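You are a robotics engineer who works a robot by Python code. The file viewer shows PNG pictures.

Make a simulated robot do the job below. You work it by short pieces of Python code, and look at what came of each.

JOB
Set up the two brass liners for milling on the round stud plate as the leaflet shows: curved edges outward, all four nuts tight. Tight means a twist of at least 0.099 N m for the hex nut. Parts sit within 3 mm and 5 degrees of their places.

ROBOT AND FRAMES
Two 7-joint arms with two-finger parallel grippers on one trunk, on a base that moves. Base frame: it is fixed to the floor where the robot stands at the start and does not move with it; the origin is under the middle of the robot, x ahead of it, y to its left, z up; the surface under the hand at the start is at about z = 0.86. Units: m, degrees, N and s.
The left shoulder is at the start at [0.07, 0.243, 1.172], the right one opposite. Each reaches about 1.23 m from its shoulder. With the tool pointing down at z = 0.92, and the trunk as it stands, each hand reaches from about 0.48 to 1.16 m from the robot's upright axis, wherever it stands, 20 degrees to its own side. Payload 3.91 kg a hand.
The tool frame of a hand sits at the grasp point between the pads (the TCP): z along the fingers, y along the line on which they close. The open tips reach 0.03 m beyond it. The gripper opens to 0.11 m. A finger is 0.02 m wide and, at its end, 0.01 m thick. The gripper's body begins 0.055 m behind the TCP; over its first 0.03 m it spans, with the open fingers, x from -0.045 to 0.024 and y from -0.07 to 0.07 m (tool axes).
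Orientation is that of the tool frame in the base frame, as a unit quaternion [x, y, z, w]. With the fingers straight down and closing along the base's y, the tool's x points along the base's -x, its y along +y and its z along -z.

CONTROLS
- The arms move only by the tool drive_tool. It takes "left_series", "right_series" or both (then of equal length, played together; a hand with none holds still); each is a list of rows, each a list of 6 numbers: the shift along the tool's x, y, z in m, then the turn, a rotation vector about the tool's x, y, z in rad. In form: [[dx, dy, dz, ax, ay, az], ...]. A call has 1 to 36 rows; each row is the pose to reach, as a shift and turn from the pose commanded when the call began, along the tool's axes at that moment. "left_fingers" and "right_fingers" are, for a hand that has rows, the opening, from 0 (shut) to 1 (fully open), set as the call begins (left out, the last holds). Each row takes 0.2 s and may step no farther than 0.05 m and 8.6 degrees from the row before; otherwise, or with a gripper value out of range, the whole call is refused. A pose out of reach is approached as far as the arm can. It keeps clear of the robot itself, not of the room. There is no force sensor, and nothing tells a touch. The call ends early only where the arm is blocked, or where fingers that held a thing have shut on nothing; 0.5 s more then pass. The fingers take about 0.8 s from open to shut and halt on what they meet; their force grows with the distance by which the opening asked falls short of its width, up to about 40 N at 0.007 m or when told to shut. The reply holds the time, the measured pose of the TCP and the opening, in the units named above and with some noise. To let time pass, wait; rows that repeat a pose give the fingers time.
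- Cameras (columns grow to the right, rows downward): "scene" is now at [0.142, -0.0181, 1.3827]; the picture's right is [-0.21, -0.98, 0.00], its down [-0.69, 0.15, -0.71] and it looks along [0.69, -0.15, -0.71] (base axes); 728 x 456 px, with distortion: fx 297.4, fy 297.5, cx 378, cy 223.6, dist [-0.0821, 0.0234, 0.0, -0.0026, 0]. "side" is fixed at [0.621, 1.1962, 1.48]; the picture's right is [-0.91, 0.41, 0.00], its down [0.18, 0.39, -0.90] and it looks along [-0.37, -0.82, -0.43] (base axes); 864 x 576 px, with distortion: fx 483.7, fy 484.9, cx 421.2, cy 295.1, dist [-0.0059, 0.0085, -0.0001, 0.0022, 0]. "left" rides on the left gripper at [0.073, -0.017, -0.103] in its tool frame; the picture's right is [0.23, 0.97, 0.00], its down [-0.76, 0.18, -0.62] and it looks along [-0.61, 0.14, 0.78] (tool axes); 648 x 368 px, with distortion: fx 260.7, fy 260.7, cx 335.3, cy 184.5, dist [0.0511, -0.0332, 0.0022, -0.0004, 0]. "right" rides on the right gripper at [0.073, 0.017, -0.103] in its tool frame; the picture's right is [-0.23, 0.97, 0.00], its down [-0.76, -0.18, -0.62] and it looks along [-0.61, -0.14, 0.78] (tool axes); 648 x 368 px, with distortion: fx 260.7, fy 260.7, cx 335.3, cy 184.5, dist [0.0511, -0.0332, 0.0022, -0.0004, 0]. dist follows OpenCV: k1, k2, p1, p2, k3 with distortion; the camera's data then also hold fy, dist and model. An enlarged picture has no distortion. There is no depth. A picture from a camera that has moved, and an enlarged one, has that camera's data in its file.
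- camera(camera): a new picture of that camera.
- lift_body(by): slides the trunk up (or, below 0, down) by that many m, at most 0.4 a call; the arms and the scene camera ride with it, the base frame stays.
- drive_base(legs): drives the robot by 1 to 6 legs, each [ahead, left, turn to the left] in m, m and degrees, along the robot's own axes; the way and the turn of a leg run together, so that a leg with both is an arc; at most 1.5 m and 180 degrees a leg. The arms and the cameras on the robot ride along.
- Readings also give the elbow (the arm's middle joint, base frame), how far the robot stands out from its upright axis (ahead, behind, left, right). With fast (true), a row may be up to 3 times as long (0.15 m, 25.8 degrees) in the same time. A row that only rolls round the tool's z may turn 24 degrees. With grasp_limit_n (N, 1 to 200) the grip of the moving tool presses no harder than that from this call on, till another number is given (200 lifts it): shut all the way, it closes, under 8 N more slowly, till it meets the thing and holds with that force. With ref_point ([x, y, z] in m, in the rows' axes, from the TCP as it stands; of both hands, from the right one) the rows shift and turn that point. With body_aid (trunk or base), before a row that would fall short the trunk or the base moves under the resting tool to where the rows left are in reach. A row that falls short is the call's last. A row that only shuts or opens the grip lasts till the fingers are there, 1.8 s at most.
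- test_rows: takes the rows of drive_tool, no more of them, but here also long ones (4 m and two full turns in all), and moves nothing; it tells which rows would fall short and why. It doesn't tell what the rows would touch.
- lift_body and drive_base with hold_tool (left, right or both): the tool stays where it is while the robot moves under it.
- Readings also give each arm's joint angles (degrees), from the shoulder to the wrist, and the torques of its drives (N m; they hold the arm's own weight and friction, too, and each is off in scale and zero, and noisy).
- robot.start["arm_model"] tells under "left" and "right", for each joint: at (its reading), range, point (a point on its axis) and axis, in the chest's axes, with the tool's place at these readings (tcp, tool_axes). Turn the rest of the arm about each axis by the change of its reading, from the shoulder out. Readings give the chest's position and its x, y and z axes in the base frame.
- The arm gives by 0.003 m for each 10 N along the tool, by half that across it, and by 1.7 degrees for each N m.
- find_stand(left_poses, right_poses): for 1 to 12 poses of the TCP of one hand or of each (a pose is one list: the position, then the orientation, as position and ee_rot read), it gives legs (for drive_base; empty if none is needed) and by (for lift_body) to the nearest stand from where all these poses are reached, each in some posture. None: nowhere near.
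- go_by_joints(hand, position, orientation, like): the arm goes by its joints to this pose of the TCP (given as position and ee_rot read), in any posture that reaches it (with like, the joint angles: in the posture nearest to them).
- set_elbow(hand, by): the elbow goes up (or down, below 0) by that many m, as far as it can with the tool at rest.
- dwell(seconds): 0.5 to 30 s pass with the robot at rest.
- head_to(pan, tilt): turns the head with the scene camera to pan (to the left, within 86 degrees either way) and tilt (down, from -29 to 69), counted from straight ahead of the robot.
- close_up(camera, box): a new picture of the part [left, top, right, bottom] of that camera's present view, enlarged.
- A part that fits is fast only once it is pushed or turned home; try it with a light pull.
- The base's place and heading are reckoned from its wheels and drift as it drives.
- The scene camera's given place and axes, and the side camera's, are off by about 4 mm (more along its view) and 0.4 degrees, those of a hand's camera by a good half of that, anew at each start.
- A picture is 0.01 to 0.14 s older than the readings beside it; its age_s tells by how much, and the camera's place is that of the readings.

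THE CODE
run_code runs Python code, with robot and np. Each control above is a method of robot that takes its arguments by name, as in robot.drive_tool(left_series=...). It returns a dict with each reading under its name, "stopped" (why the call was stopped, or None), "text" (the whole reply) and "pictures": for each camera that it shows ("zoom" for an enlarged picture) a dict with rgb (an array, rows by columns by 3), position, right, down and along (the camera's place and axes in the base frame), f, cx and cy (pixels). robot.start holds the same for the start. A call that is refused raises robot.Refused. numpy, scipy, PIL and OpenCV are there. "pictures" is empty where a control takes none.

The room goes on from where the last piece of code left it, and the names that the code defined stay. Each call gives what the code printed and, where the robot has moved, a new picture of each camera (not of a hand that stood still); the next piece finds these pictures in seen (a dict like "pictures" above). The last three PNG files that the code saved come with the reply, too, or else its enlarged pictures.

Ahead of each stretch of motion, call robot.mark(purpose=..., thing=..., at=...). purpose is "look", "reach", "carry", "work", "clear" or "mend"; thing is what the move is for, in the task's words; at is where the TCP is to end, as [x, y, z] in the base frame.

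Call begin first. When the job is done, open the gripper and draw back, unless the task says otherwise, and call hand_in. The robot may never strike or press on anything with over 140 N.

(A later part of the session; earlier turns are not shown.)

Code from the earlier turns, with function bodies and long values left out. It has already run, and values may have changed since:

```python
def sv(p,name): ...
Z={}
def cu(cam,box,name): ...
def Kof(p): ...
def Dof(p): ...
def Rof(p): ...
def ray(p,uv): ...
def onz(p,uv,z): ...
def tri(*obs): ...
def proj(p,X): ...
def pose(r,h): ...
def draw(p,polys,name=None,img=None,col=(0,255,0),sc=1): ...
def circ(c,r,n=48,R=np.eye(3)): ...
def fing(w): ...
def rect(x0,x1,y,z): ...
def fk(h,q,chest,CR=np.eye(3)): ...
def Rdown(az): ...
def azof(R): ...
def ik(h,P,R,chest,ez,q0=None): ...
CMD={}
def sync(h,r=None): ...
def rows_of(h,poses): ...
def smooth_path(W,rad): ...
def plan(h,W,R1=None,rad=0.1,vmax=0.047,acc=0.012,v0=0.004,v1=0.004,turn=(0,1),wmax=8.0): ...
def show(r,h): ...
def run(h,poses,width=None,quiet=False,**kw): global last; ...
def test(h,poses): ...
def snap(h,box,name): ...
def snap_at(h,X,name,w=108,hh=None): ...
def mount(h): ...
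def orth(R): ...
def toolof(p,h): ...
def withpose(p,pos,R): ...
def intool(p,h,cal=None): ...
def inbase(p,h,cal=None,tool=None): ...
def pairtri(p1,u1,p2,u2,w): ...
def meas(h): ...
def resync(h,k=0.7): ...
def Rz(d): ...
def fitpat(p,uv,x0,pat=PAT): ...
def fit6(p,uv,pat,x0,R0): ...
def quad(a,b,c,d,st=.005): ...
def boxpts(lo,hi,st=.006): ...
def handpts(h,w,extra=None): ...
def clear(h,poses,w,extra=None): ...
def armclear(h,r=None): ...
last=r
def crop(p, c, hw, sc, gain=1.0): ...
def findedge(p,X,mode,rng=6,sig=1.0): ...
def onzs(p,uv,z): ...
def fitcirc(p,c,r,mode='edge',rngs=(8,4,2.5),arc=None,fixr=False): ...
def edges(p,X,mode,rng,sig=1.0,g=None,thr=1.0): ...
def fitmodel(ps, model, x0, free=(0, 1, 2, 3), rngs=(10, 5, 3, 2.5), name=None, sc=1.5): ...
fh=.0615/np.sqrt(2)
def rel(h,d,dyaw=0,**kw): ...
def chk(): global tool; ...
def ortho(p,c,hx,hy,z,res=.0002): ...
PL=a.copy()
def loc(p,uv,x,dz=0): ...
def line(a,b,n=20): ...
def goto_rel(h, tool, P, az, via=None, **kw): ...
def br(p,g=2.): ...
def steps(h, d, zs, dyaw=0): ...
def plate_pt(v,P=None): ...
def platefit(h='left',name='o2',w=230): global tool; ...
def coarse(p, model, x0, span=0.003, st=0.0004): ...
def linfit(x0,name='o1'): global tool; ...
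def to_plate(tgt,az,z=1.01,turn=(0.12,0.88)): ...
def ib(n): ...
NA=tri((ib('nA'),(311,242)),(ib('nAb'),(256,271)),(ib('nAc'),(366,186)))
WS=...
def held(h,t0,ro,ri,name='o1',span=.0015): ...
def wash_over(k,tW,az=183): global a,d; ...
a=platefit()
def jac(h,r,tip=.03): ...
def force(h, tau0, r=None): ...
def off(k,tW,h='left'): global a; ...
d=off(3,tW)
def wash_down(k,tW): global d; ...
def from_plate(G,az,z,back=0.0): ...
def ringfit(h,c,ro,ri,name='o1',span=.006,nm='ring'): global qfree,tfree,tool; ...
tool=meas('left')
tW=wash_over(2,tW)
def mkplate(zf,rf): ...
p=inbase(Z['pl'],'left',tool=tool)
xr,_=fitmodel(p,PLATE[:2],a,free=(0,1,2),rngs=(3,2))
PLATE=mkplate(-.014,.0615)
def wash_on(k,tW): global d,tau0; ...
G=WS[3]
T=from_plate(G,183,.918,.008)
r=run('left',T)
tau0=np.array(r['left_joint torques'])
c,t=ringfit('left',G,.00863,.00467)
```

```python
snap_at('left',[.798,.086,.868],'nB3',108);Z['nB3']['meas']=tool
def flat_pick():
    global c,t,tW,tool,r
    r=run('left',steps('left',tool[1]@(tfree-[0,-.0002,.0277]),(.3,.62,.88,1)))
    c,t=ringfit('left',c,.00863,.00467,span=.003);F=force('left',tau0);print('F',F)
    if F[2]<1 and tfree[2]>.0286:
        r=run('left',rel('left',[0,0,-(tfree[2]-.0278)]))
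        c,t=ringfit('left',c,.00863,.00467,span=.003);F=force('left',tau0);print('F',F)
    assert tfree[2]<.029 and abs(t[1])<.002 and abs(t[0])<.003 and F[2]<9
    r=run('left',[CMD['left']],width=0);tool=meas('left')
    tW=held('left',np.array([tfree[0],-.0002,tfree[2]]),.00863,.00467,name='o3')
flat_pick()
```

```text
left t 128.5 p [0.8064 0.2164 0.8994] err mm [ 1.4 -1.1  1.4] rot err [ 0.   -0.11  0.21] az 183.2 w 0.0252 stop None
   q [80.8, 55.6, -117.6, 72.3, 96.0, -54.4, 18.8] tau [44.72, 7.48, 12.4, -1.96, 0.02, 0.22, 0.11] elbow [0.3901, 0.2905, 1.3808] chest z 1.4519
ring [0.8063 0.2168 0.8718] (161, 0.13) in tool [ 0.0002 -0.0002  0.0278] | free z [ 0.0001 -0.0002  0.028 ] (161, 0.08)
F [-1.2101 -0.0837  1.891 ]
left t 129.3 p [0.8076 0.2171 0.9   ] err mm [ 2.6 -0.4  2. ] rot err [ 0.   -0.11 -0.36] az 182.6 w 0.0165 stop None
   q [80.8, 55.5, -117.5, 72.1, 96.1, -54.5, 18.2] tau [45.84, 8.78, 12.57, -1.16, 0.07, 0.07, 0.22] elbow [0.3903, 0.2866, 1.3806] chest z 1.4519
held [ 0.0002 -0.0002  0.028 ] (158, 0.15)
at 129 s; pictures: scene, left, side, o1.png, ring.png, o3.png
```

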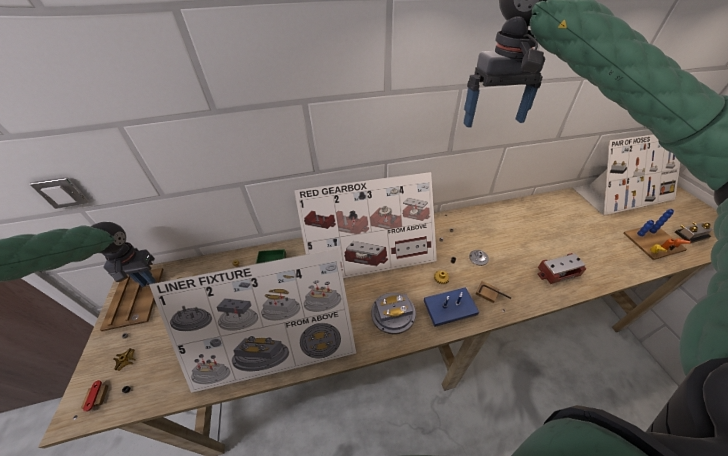

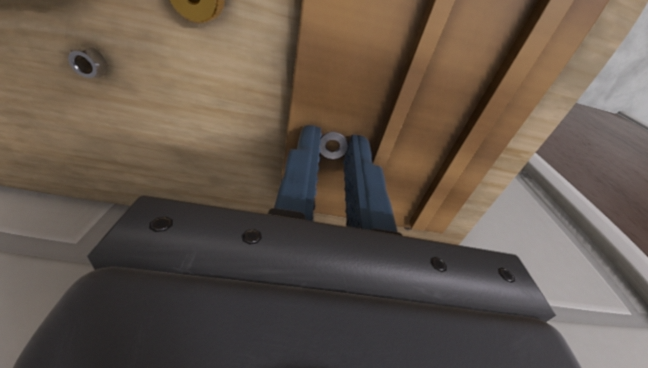

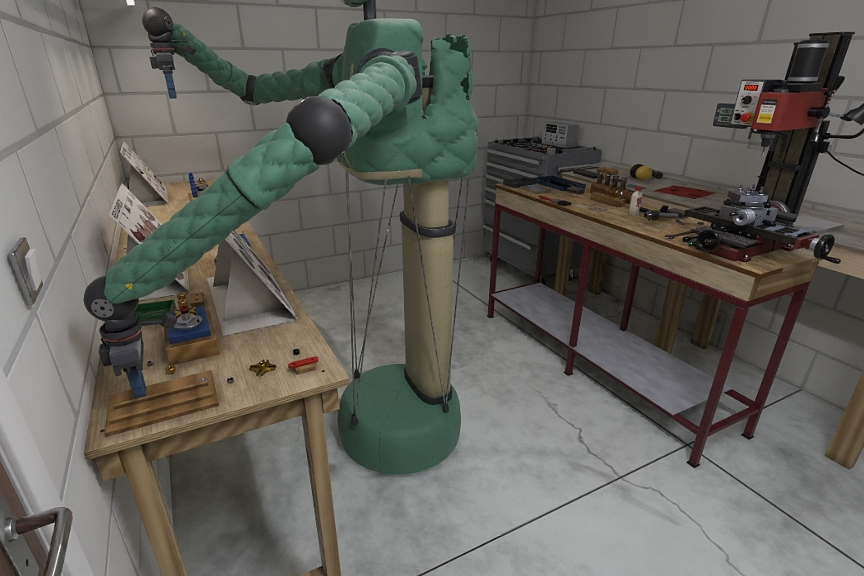

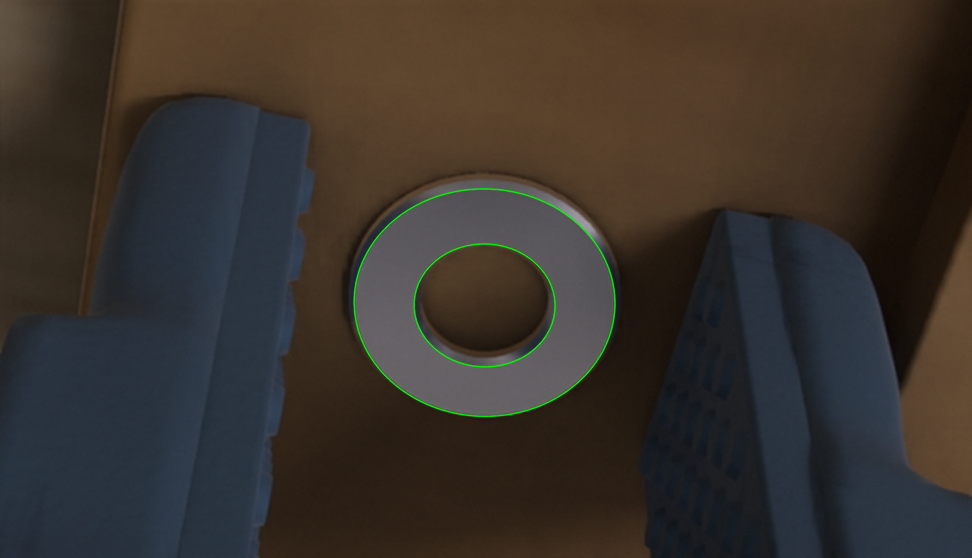

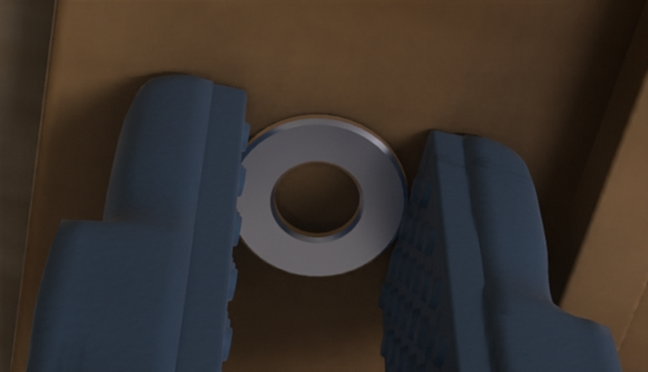

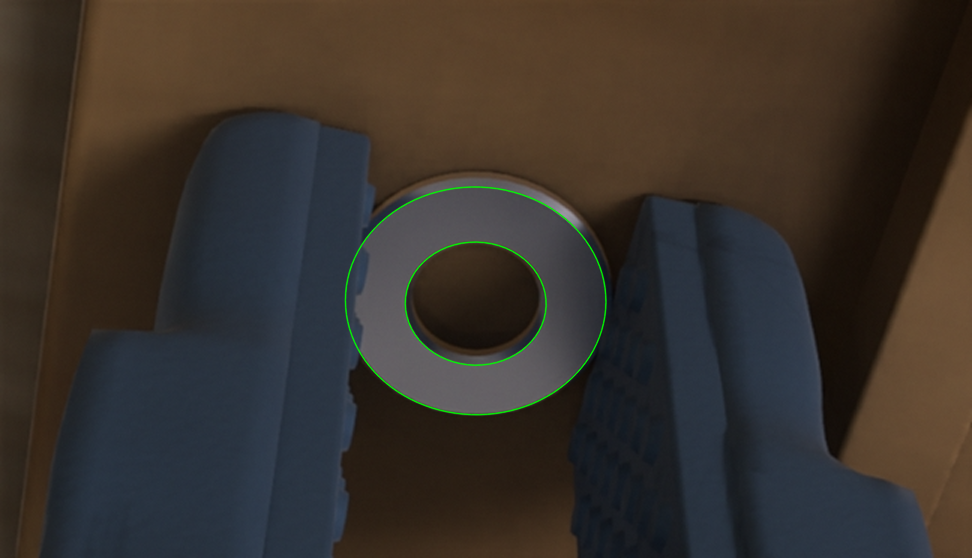

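```python
resync('left',.6)
tW0=tW.copy();tW=wash_over(1,tW)
```

```text
32 {'leaf': (48, [0.542, -0.514, 0.952]), 'geneva': (71, [0.806, 0.217, 0.901]), 'wall': (57, [0.806, 0.217, 0.901]), 'switch': (48, [0.805, 0.217, 0.911])}
left t 136.6 p [ 0.5427 -0.5155  0.9527] err mm [ 0.8 -1.3  1.2] rot err [ 0.   -0.11  0.32] az 183.3 w 0.0165 stop None
   q [84.6, 9.8, -119.9, 108.8, 72.9, -63.0, 107.3] tau [48.38, 1.73, 13.96, 4.15, 0.07, 0.09, 0.24] elbow [0.6017, -0.0751, 1.3831] chest z 1.4506
{'leaf': 95, 'red': 298, 'geneva': 379, 'wall': 289, 'blue': 263, 'switch': 454}
plate [ 0.5596 -0.5355  0.8824 93.0362  0.      0.    ] (189, 0.09)
held [ 0.0001 -0.0002  0.028 ] (146, 0.26)
offset [-0.0011  0.0013 -0.0094]
at 137 s; pictures: scene, left, side, o2.png, ring.png, o1.png
```

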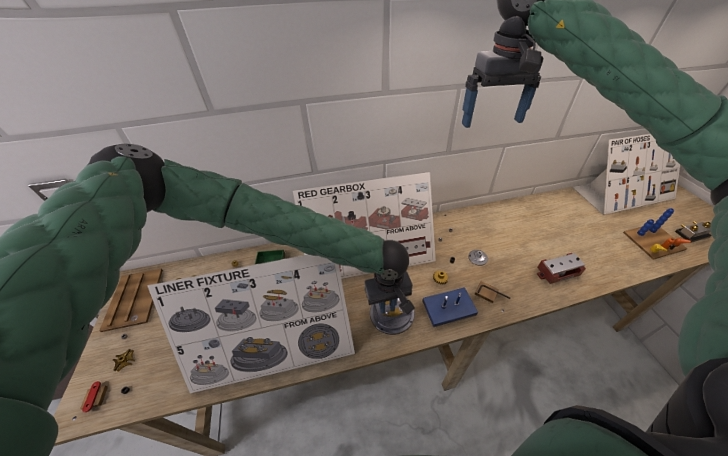

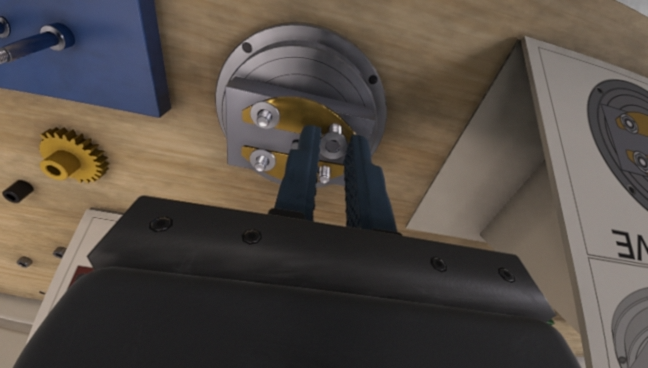

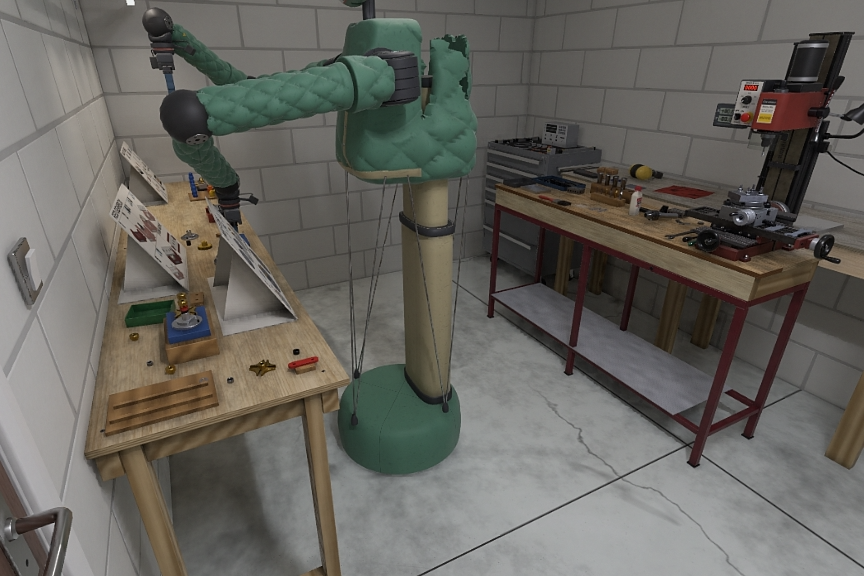

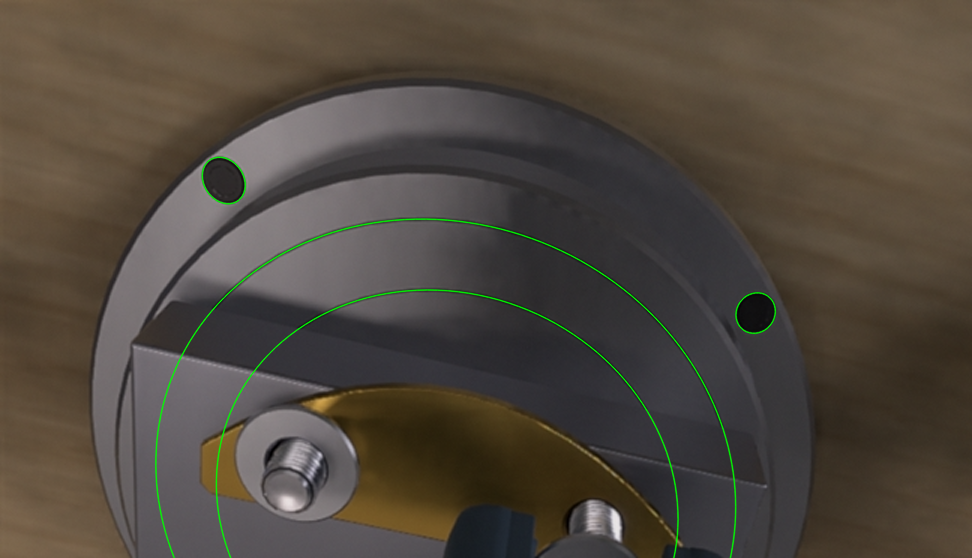

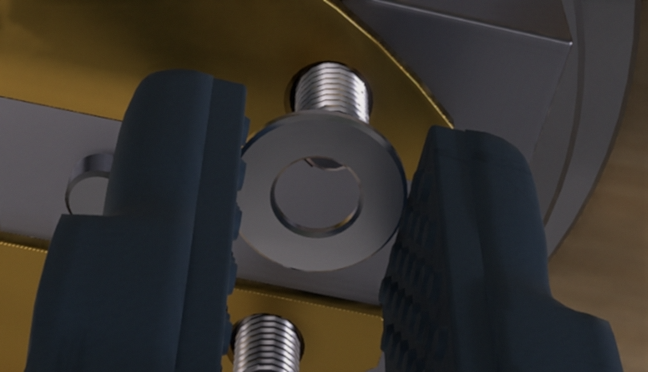

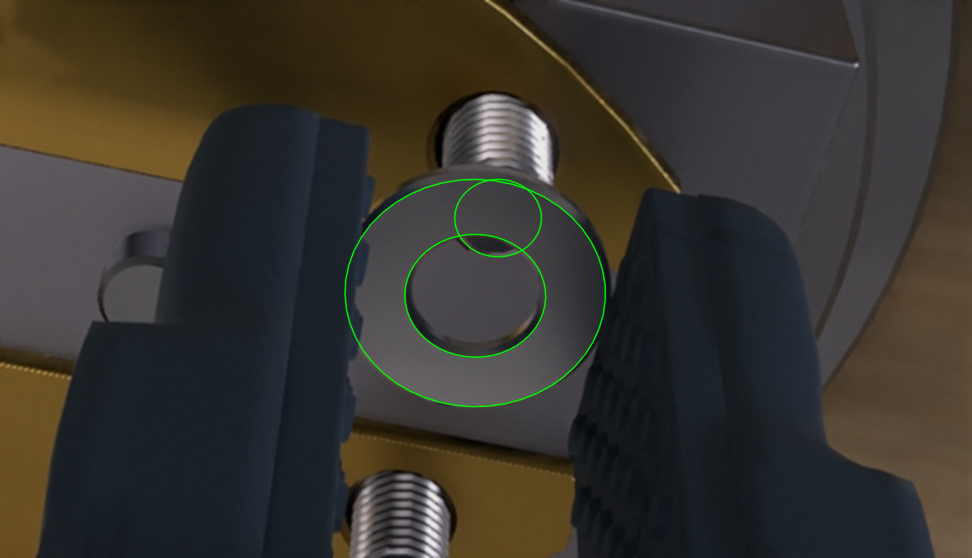

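```python
wash_on(1,tW)
```

```text
plate [ 0.5596 -0.5355  0.8825 93.0356  0.      0.    ] (190, 0.1)
offset [-0.0011  0.0013 -0.0094] F [-0. -0. -0.]
plate [ 0.5599 -0.5364  0.8828 93.0588  0.      0.    ] (192, 0.1)
offset [-0.0005  0.0001 -0.0017] F [ 0.2  0.1 -0.4]
plate [ 0.5592 -0.5362  0.8825 93.0128  0.      0.    ] (191, 0.09)
offset [-0.0002 -0.0005  0.001 ] F [ 0.  -0.3 -0.5]
held [ 0.0002 -0.0002  0.028 ] (150, 0.33)
plate [ 0.5593 -0.5369  0.8825 93.043   0.      0.    ] (191, 0.12)
offset [-0.0003 -0.0005  0.008 ] F [-0.2 -0.4 -0.1]
{'leaf': 85, 'red': 291, 'geneva': 367, 'wall': 290, 'blue': 250, 'switch': 452}
left t 139.7 p [ 0.5416 -0.5141  0.9349] err mm [ 1.3 -1.   0.2] rot err [-0.    0.    0.32] az 183.3 w 0.0246 stop None
   q [83.2, 9.7, -120.5, 107.8, 71.7, -62.6, 107.2] tau [48.52, 0.98, 14.03, 4.54, 0.14, 0.03, 0.12] elbow [0.6011, -0.0786, 1.3698] chest z 1.4506
at 140 s; pictures: scene, left, side, pl.png, o2.png, rel.png
```

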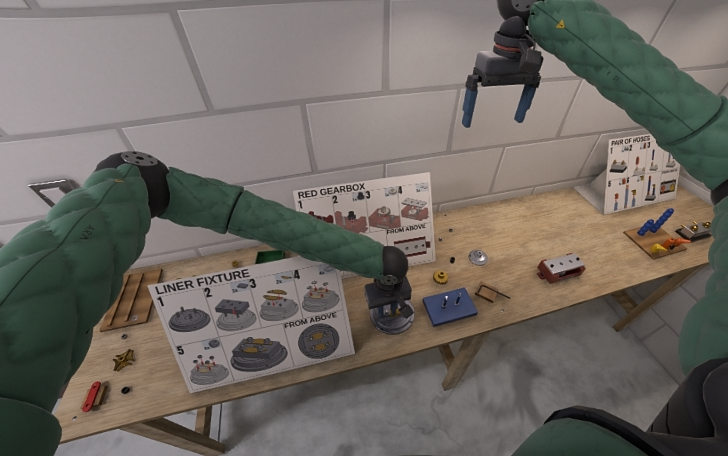

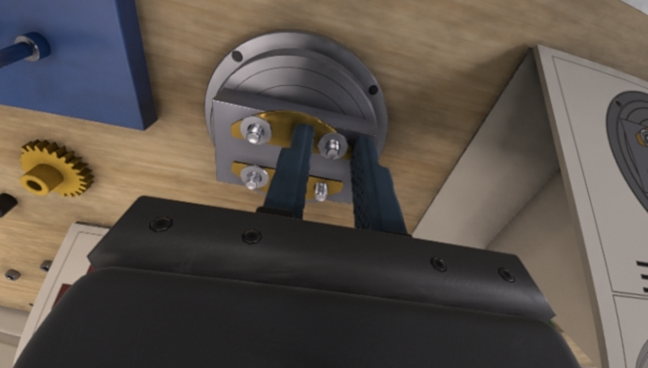

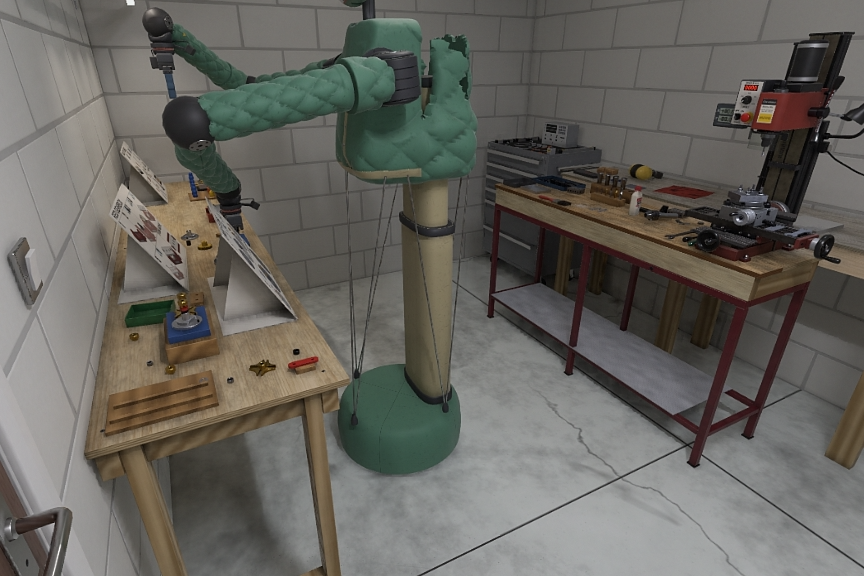

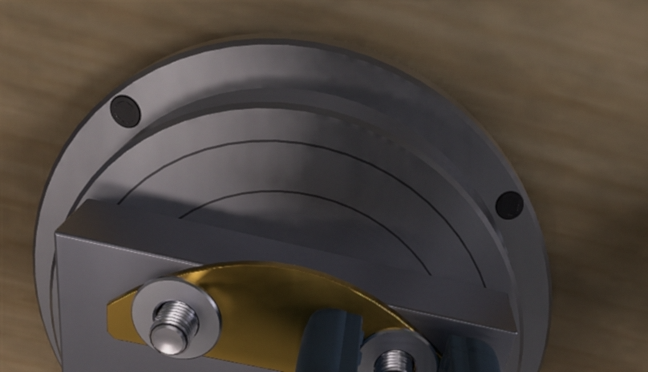

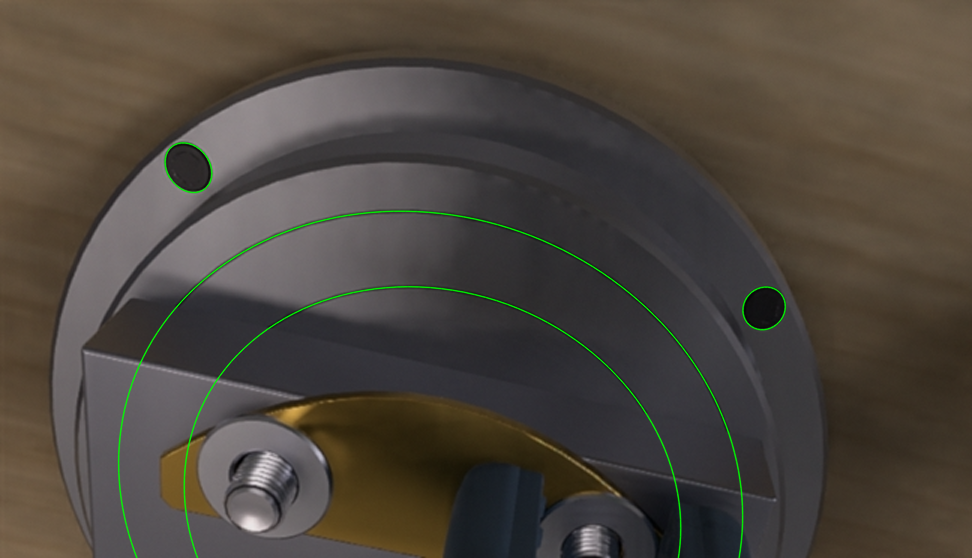

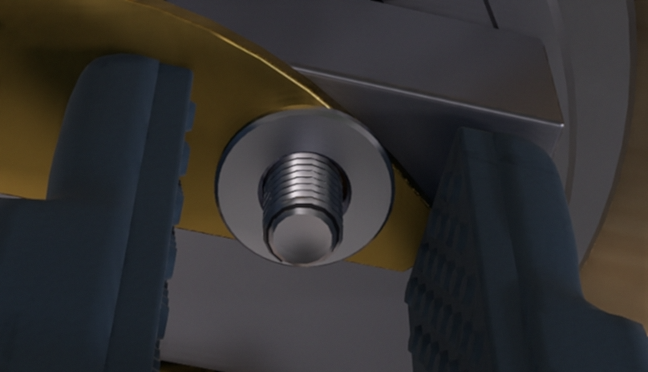

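```python
G=WS[1];robot.mark(purpose='reach',thing='fourth washer',at=(G+[0,0,.028]).tolist())
resync('left',.6)
T=from_plate(G,273,.918);print(len(T),clear('left',T,.025))
r=run('left',T);print(armclear('left'));tau0=np.array(r['left_joint torques'])
c,t=ringfit('left',G,.00863,.00467)
snap_at('left',[.6325,.2332,.8687],'nAd',108);Z['nAd']['meas']=tool
```

```text
32 {'leaf': (47, [0.541, -0.514, 0.938]), 'geneva': (70, [0.686, 0.22, 0.918])}
left t 147.1 p [0.6877 0.221  0.9189] err mm [1.5 1.  0.9] rot err [-0.    0.   -0.25] az 272.8 w 0.0246 stop None
   q [84.3, 67.7, -120.8, 90.6, 86.6, -53.6, 117.0] tau [36.65, 7.06, 13.42, 0.53, -0.02, -0.04, 0.21] elbow [0.2954, 0.3483, 1.4101] chest z 1.4513
{'leaf': 220, 'red': 546, 'geneva': 204, 'wall': 229, 'blue': 924, 'switch': 209}
ring [0.6858 0.2202 0.8718] (159, 0.17) in tool [0.0013 0.0025 0.0465] | free z [0.0015 0.0025 0.0462] (159, 0.08)
at 147 s; pictures: scene, left, side, ring.png, o1.png, nAd.png
```

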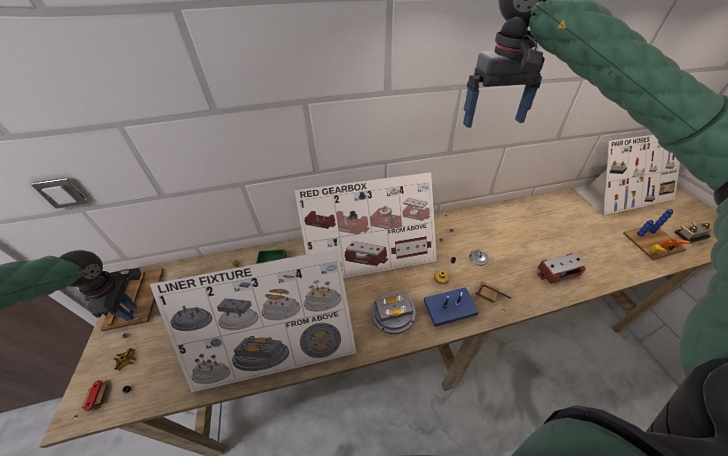

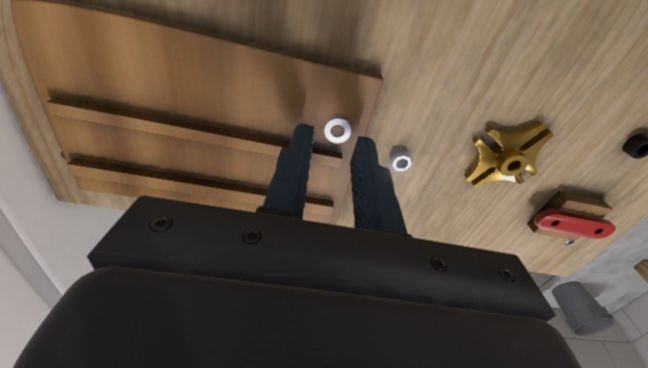

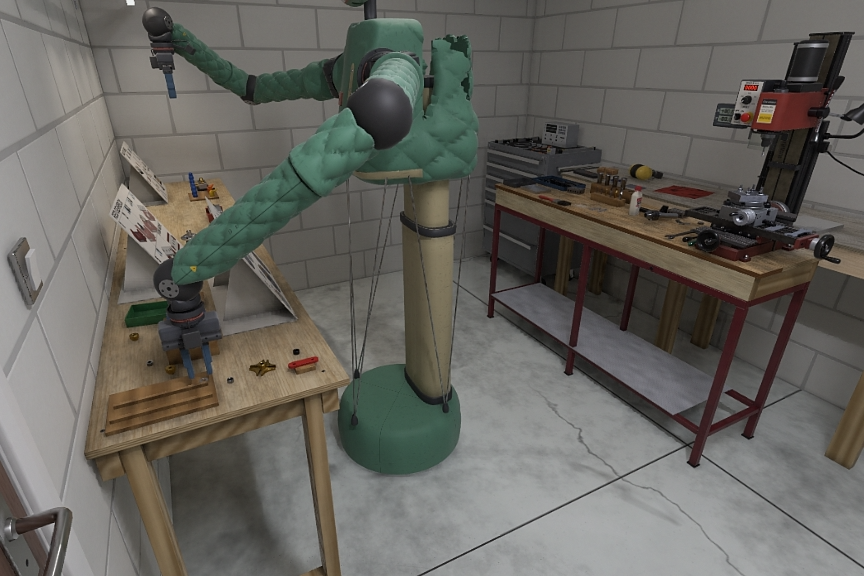

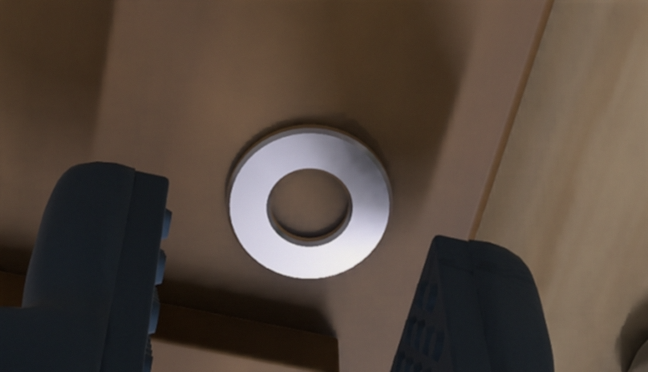

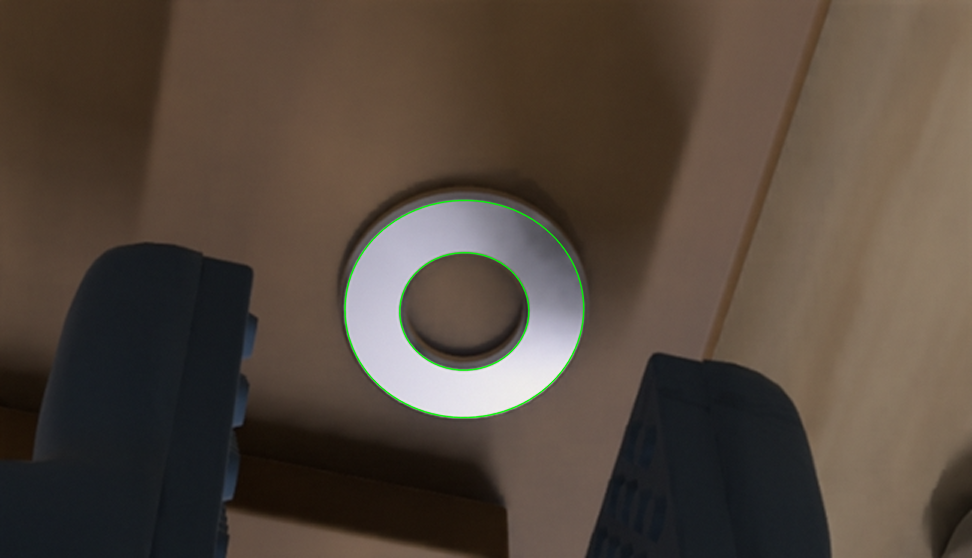

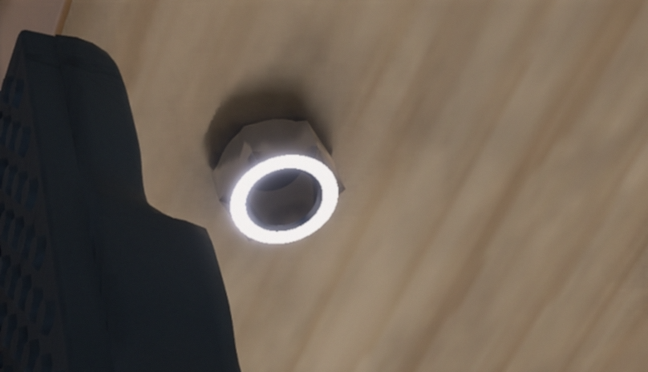

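```python
flat_pick()
assert .015<r['left_width']<.0185
resync('left',.6)
tW=wash_over(4,tW)
```

```text
left t 148.2 p [0.6843 0.2177 0.9004] err mm [ 0.7 -0.7  0.9] rot err [-0.    0.   -0.25] az 272.8 w 0.0246 stop None
   q [82.7, 67.0, -120.7, 89.9, 86.2, -52.2, 117.4] tau [37.17, 7.61, 13.33, 0.66, 0.03, 0.1, 0.22] elbow [0.2997, 0.3447, 1.401] chest z 1.4513
ring [0.6858 0.2189 0.8718] (162, 0.17) in tool [-0.0008 -0.0013  0.0286] | free z [-0.0006 -0.0014  0.0282] (162, 0.09)
F [-0.4126  0.2866  0.1559]
left t 148.8 p [0.6871 0.2174 0.901 ] err mm [ 3.5 -1.   1.5] rot err [-0.    0.16 -0.25] az 272.8 w 0.0169 stop None
   q [82.6, 66.9, -120.7, 89.8, 86.3, -52.2, 117.2] tau [37.02, 7.97, 13.32, 1.32, 0.08, 0.01, 0.23] elbow [0.3011, 0.3459, 1.4024] chest z 1.4513
held [-0.0006 -0.0003  0.0282] (151, 0.11)
31 {'leaf': (47, [0.575, -0.513, 0.968]), 'geneva': (58, [0.685, 0.218, 0.902])}
left t 156.2 p [ 0.5749 -0.5137  0.9505] err mm [-0.2 -1.2 -1.2] rot err [-0.    0.11  0.09] az 183.1 w 0.0169 stop None
   q [82.4, 11.7, -116.6, 105.6, 73.5, -65.3, 102.0] tau [48.94, 0.97, 14.77, 4.44, 0.14, -0.07, 0.16] elbow [0.5946, -0.0593, 1.3658] chest z 1.4502
{'leaf': 76, 'red': 269, 'geneva': 358, 'wall': 290, 'blue': 266, 'switch': 435}
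plate [ 0.5595 -0.5364  0.8826 93.048   0.      0.    ] (148, 0.1)
held [-0.0006 -0.0003  0.0282] (144, 0.26)
offset [-0.0004 -0.0003 -0.0075]
at 156 s; pictures: scene, left, side, o2.png, ring.png, o1.png
```

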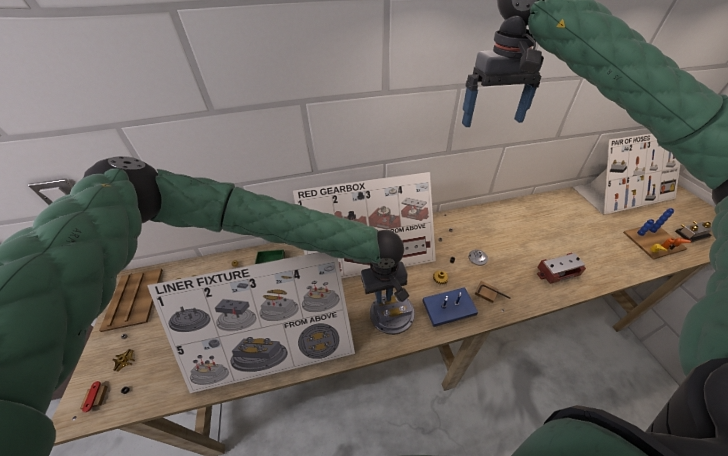

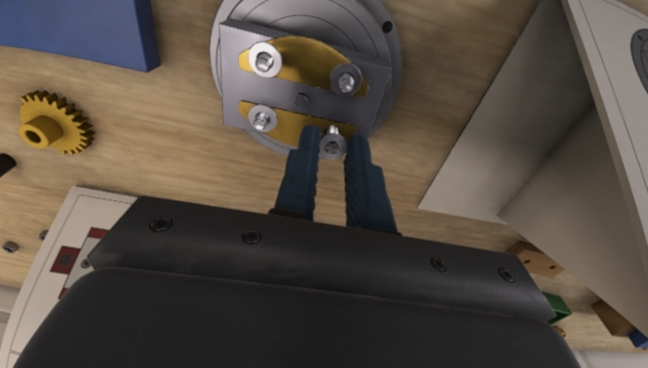

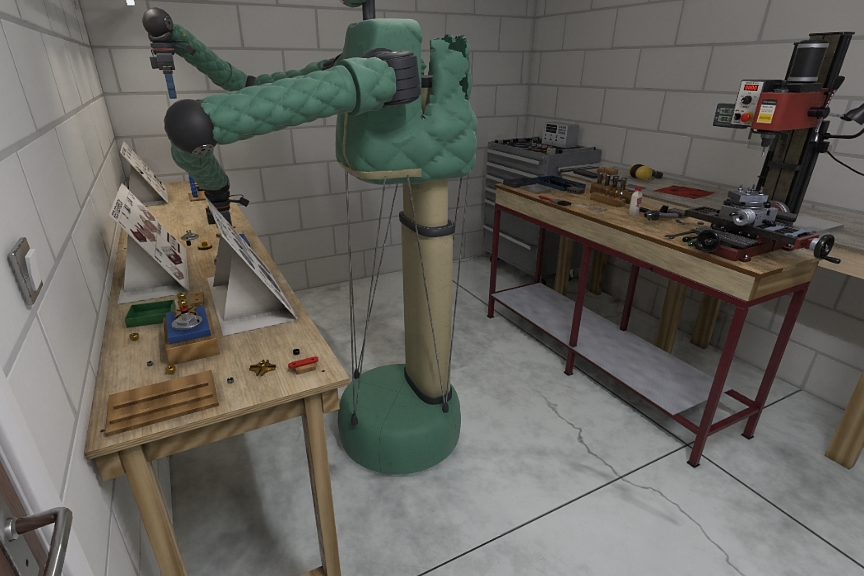

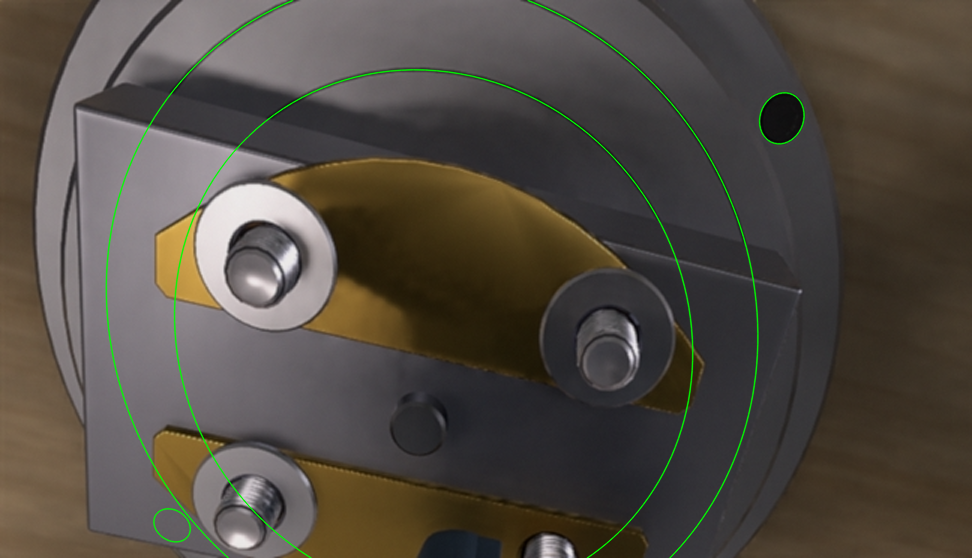

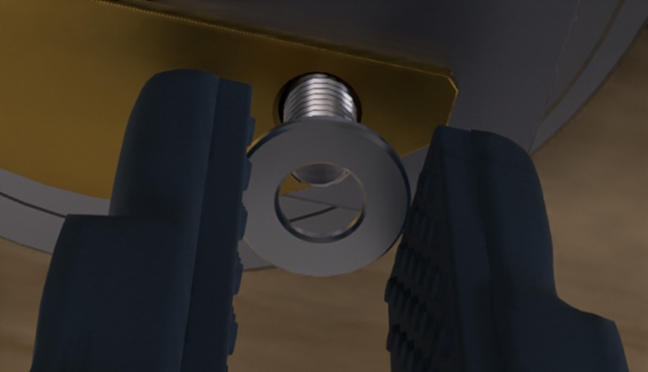

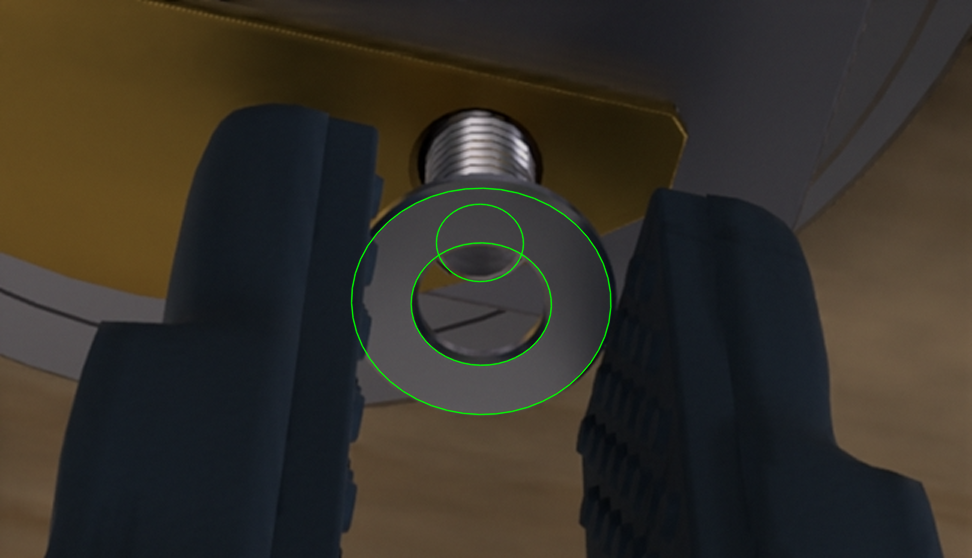

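```python
_,_,pts=fk('left',last['left_joint angles'],np.array(last['chest position']),np.array(last['chest axes']).T)
ax=(pts[4]-pts[5])/np.linalg.norm(pts[4]-pts[5]);cn=np.array([.617,-.402,1.123]);m=pts[5]+ax*((cn-pts[5])@ax);print(m,cn-m)
e1=np.cross(ax,[0,0,1]);e1/=np.linalg.norm(e1);Rr=np.stack([e1,np.cross(ax,e1),ax],1)
P=[np.array([pts[5],pts[4]]),circ(m,.04,R=Rr),[cn],np.array([[.464,-.406,.86],cn,[.597,.018,1.123]])]
draw(snap_at('scene',m,'c1',150),P,'o1');draw(snap_at('side',m,'c2',150),P,'o2');
```

```text
[ 0.5819 -0.426   1.186 ] [ 0.0351  0.024  -0.063 ]
at 156 s; pictures: o1.png, c2.png, o2.png
```

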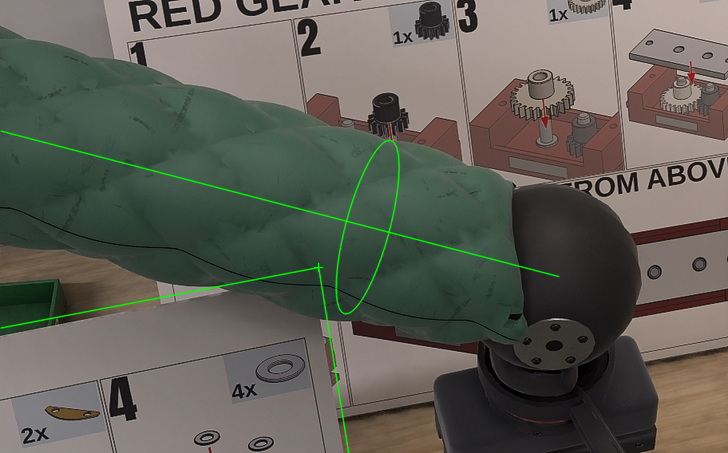

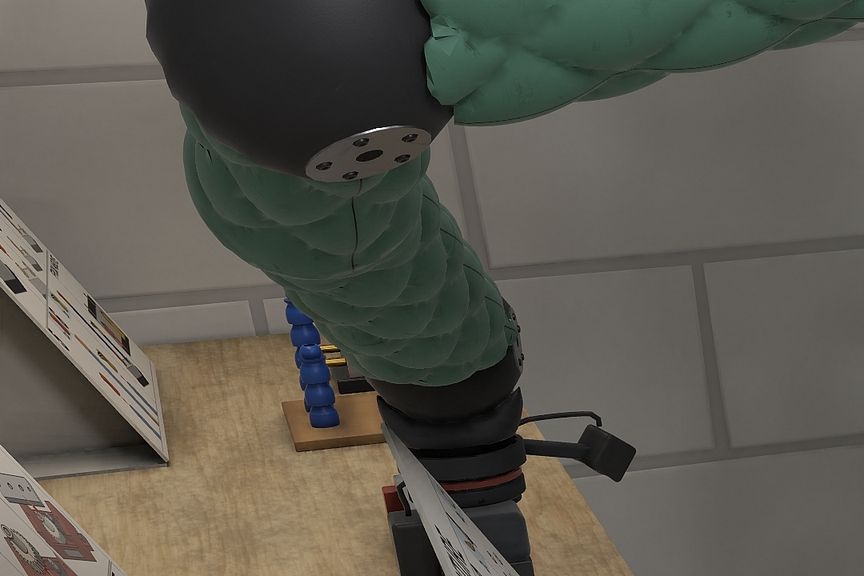

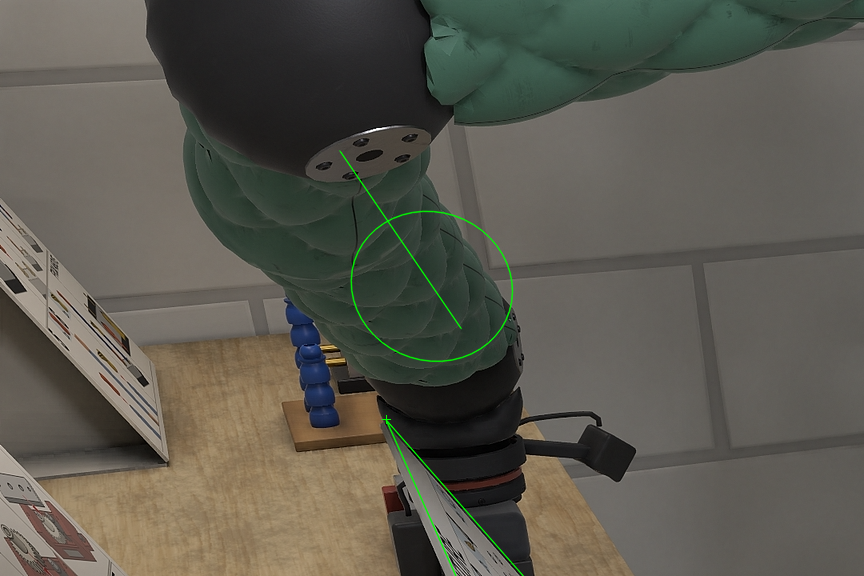

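```python
r=robot.set_elbow(hand='left',by=0.08);last=r;show(r,'left');print(armclear('left'))
def platefit(h='left',name='o2',w=230):
    global tool
    tool=meas(h);az=azof(tool[1]);c=PL[:3]+Rz(az)@[.04,0,0]
    p=snap_at(h,c,'pl',w);p['meas']=tool
    a,q=fitmodel(inbase(p,h,tool=tool),PLATE,PL,rngs=(14,8,4,2.5),name=name);print('plate',a[:4],q);assert q[1]<.4;return a
wash_on(4,tW)
```

```text
left t 157.4 p [ 0.5753 -0.5133  0.9505] err mm [ 0.2 -0.8 -1.2] rot err [-0.    0.11  0.09] az 183.1 w 0.0169 stop None
   q [92.0, 5.8, -127.5, 105.7, 80.1, -53.5, 105.1] tau [49.65, 2.73, 13.35, 2.06, 0.01, -0.02, 0.27] elbow [0.6101, -0.1119, 1.4482] chest z 1.4505
{'leaf': 92, 'red': 269, 'geneva': 429, 'wall': 280, 'blue': 266, 'switch': 495}
plate [ 0.5594 -0.5361  0.8825 93.0195] (153, 0.1)
offset [-0.0009 -0.0005 -0.0076] F [-0. -0. -0.]
plate [ 0.5605 -0.5359  0.8824 92.9883] (151, 0.1)
offset [-0.0006 -0.     -0.0028] F [ 0.3  0.2 -0.3]
plate [ 0.5587 -0.5356  0.882  93.0232] (152, 0.08)
offset [-0.0004  0.0001  0.0019] F [0.4 0.3 0.3]
held [-0.0004 -0.0002  0.0282] (118, 0.88)
plate [ 0.5597 -0.5361  0.882  93.0408] (145, 0.08)
offset [-0.0003 -0.0002  0.0075] F [0.3 0.2 0.7]
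{'leaf': 83, 'red': 263, 'geneva': 422, 'wall': 281, 'blue': 253, 'switch': 496}
left t 160.2 p [ 0.576  -0.5123  0.9347] err mm [ 2.5  0.6 -1.4] rot err [0.11 0.23 0.09] az 183.1 w 0.0247 stop None
   q [90.9, 5.5, -128.1, 104.7, 79.3, -53.1, 105.1] tau [49.94, 2.96, 12.99, 1.86, 0.08, 0.06, 0.16] elbow [0.608, -0.1123, 1.4366] chest z 1.45
at 160 s; pictures: scene, left, side, pl.png, o2.png, rel.png
```

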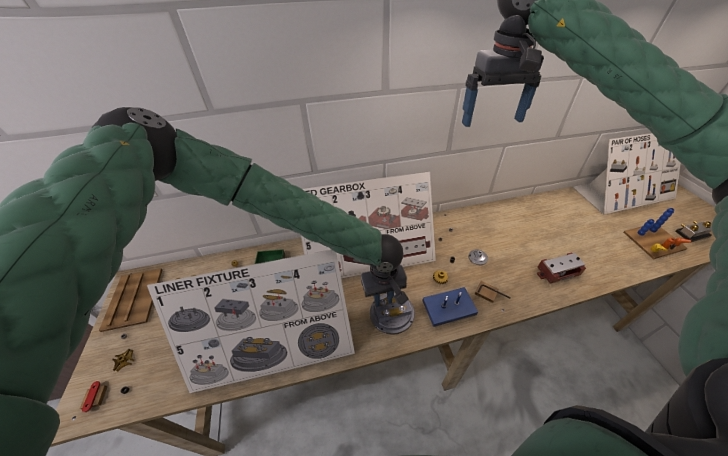

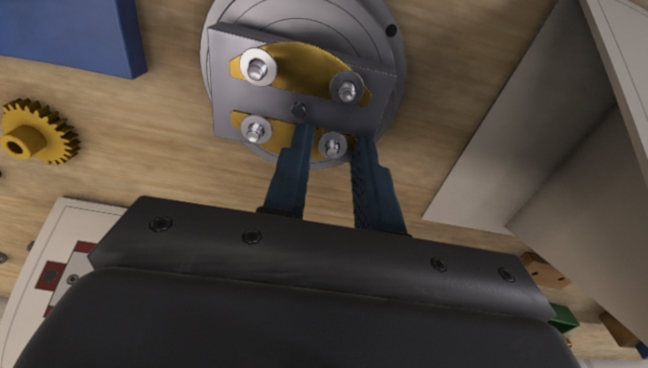

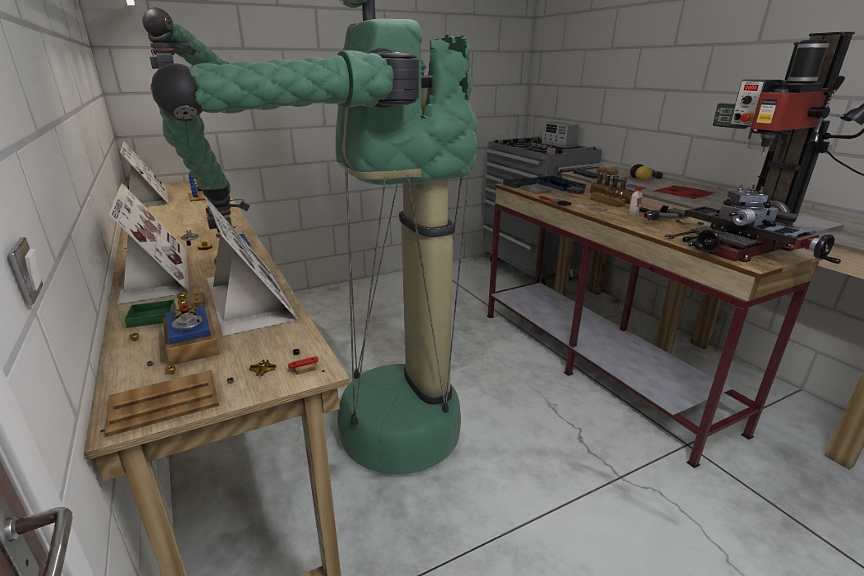

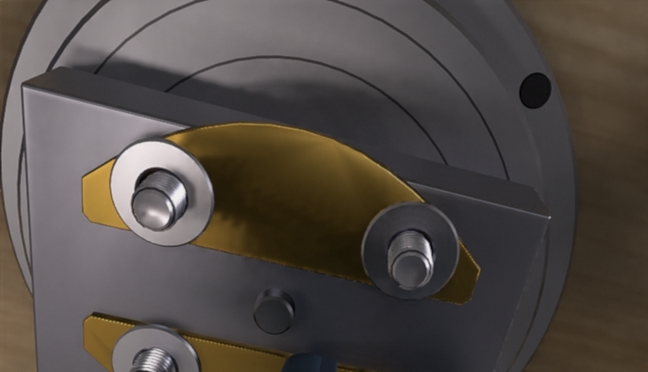

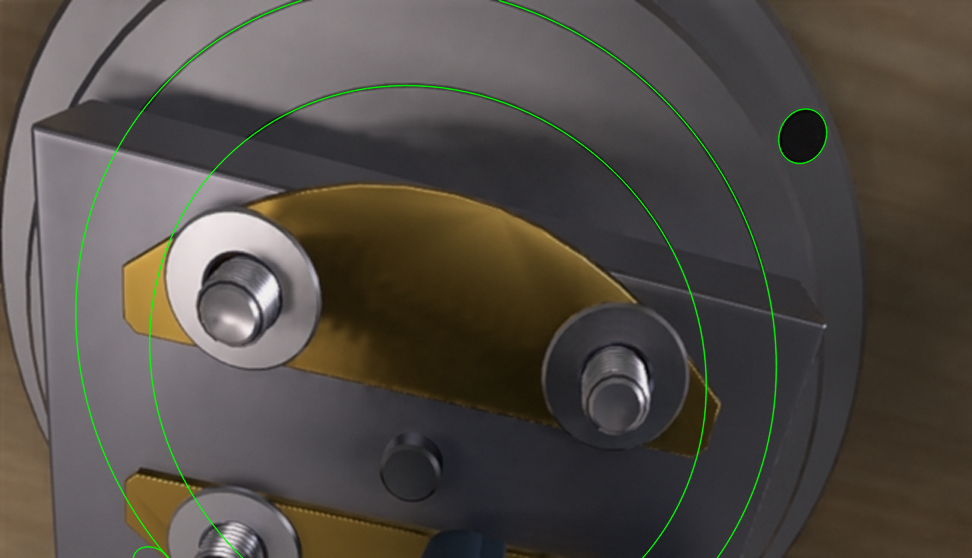

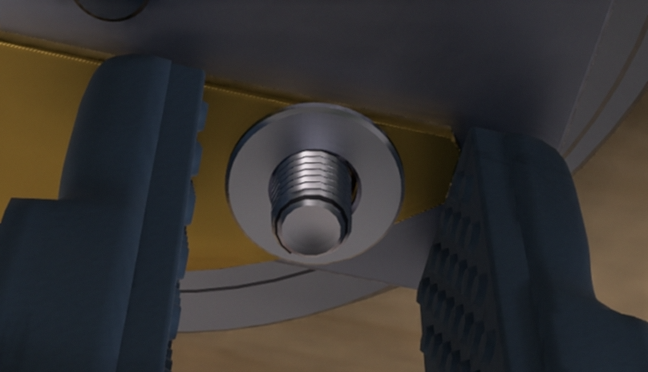

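```python
tool=meas('left')
def hexyaw(p,c,uvs):
    Q=onzs(p,uvs,c[2]-.001)-c;an=np.degrees(np.arctan2(Q[:,1],Q[:,0]));m=np.degrees(np.angle(np.exp(6j*np.radians(an)).sum()))/6
    print('r',(np.linalg.norm(Q[:,:2],axis=1)*1000).round(1),'corner angles',(an%60).round(1),'mean',round(m%60,1));return m%60
p=ib('nAb');cA=fitcirc(p,NA[0],.00636,'edge',(8,4,2))[0];yA=hexyaw(p,cA,[(173.3,276),(223.3,210),(305,197.3),(326.7,259),(196,333.3)])
p=ib('nB2');cB=fitcirc(p,onz(p,(377,209),.8687),.00636,'edge',(4,2));print(cB);cB=cB[0];yB=hexyaw(p,cB,[(321,153),(391,159),(453,210),(447,251)])
print(fitcirc(ib('nB3'),cB,.00636,'edge',(14,8,4,2)),fitcirc(ib('nAd'),cA,.00636,'edge',(14,8,4,2)),fitcirc(ib('nAd'),cA,.0045,'edge',(10,6,4,2)))
sv(Z['nB3'],'m0.png')
snap('left',[400,0,648,368],'le')
p=snap_at('side',tool[0]+[-.03,0,.09],'c2',144)
draw(p,[tool[0]+q@tool[1].T for q in [circ([0,0,-.118],.095),circ([0,0,-.118],.04),np.array([[0,0,.03],[0,0,-.19]])]],'o1',sc=1.5);
```

```text
r [7.4 7.4 7.5 7.4 7.4] corner angles [22.3 25.3 23.4 22.7 21.9] mean 23.1
(array([0.7982, 0.0852, 0.8687]), np.float64(0.006394856982525708), 120, 0.003)
r [7.4 7.6 7.7 7.2] corner angles [38.4 39.1 41.6 46.8] mean 41.4
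(array([0.7973, 0.0856, 0.8687]), np.float64(0.006384277196848302), 118, 0.015) (array([0.6322, 0.2337, 0.8687]), np.float64(0.005474651313150152), 61, 0.054) (array([0.6332, 0.2339, 0.8687]), np.float64(0.004525086543631993), 121, 0.0)
at 160 s; pictures: le.png, c2.png, o1.png
```

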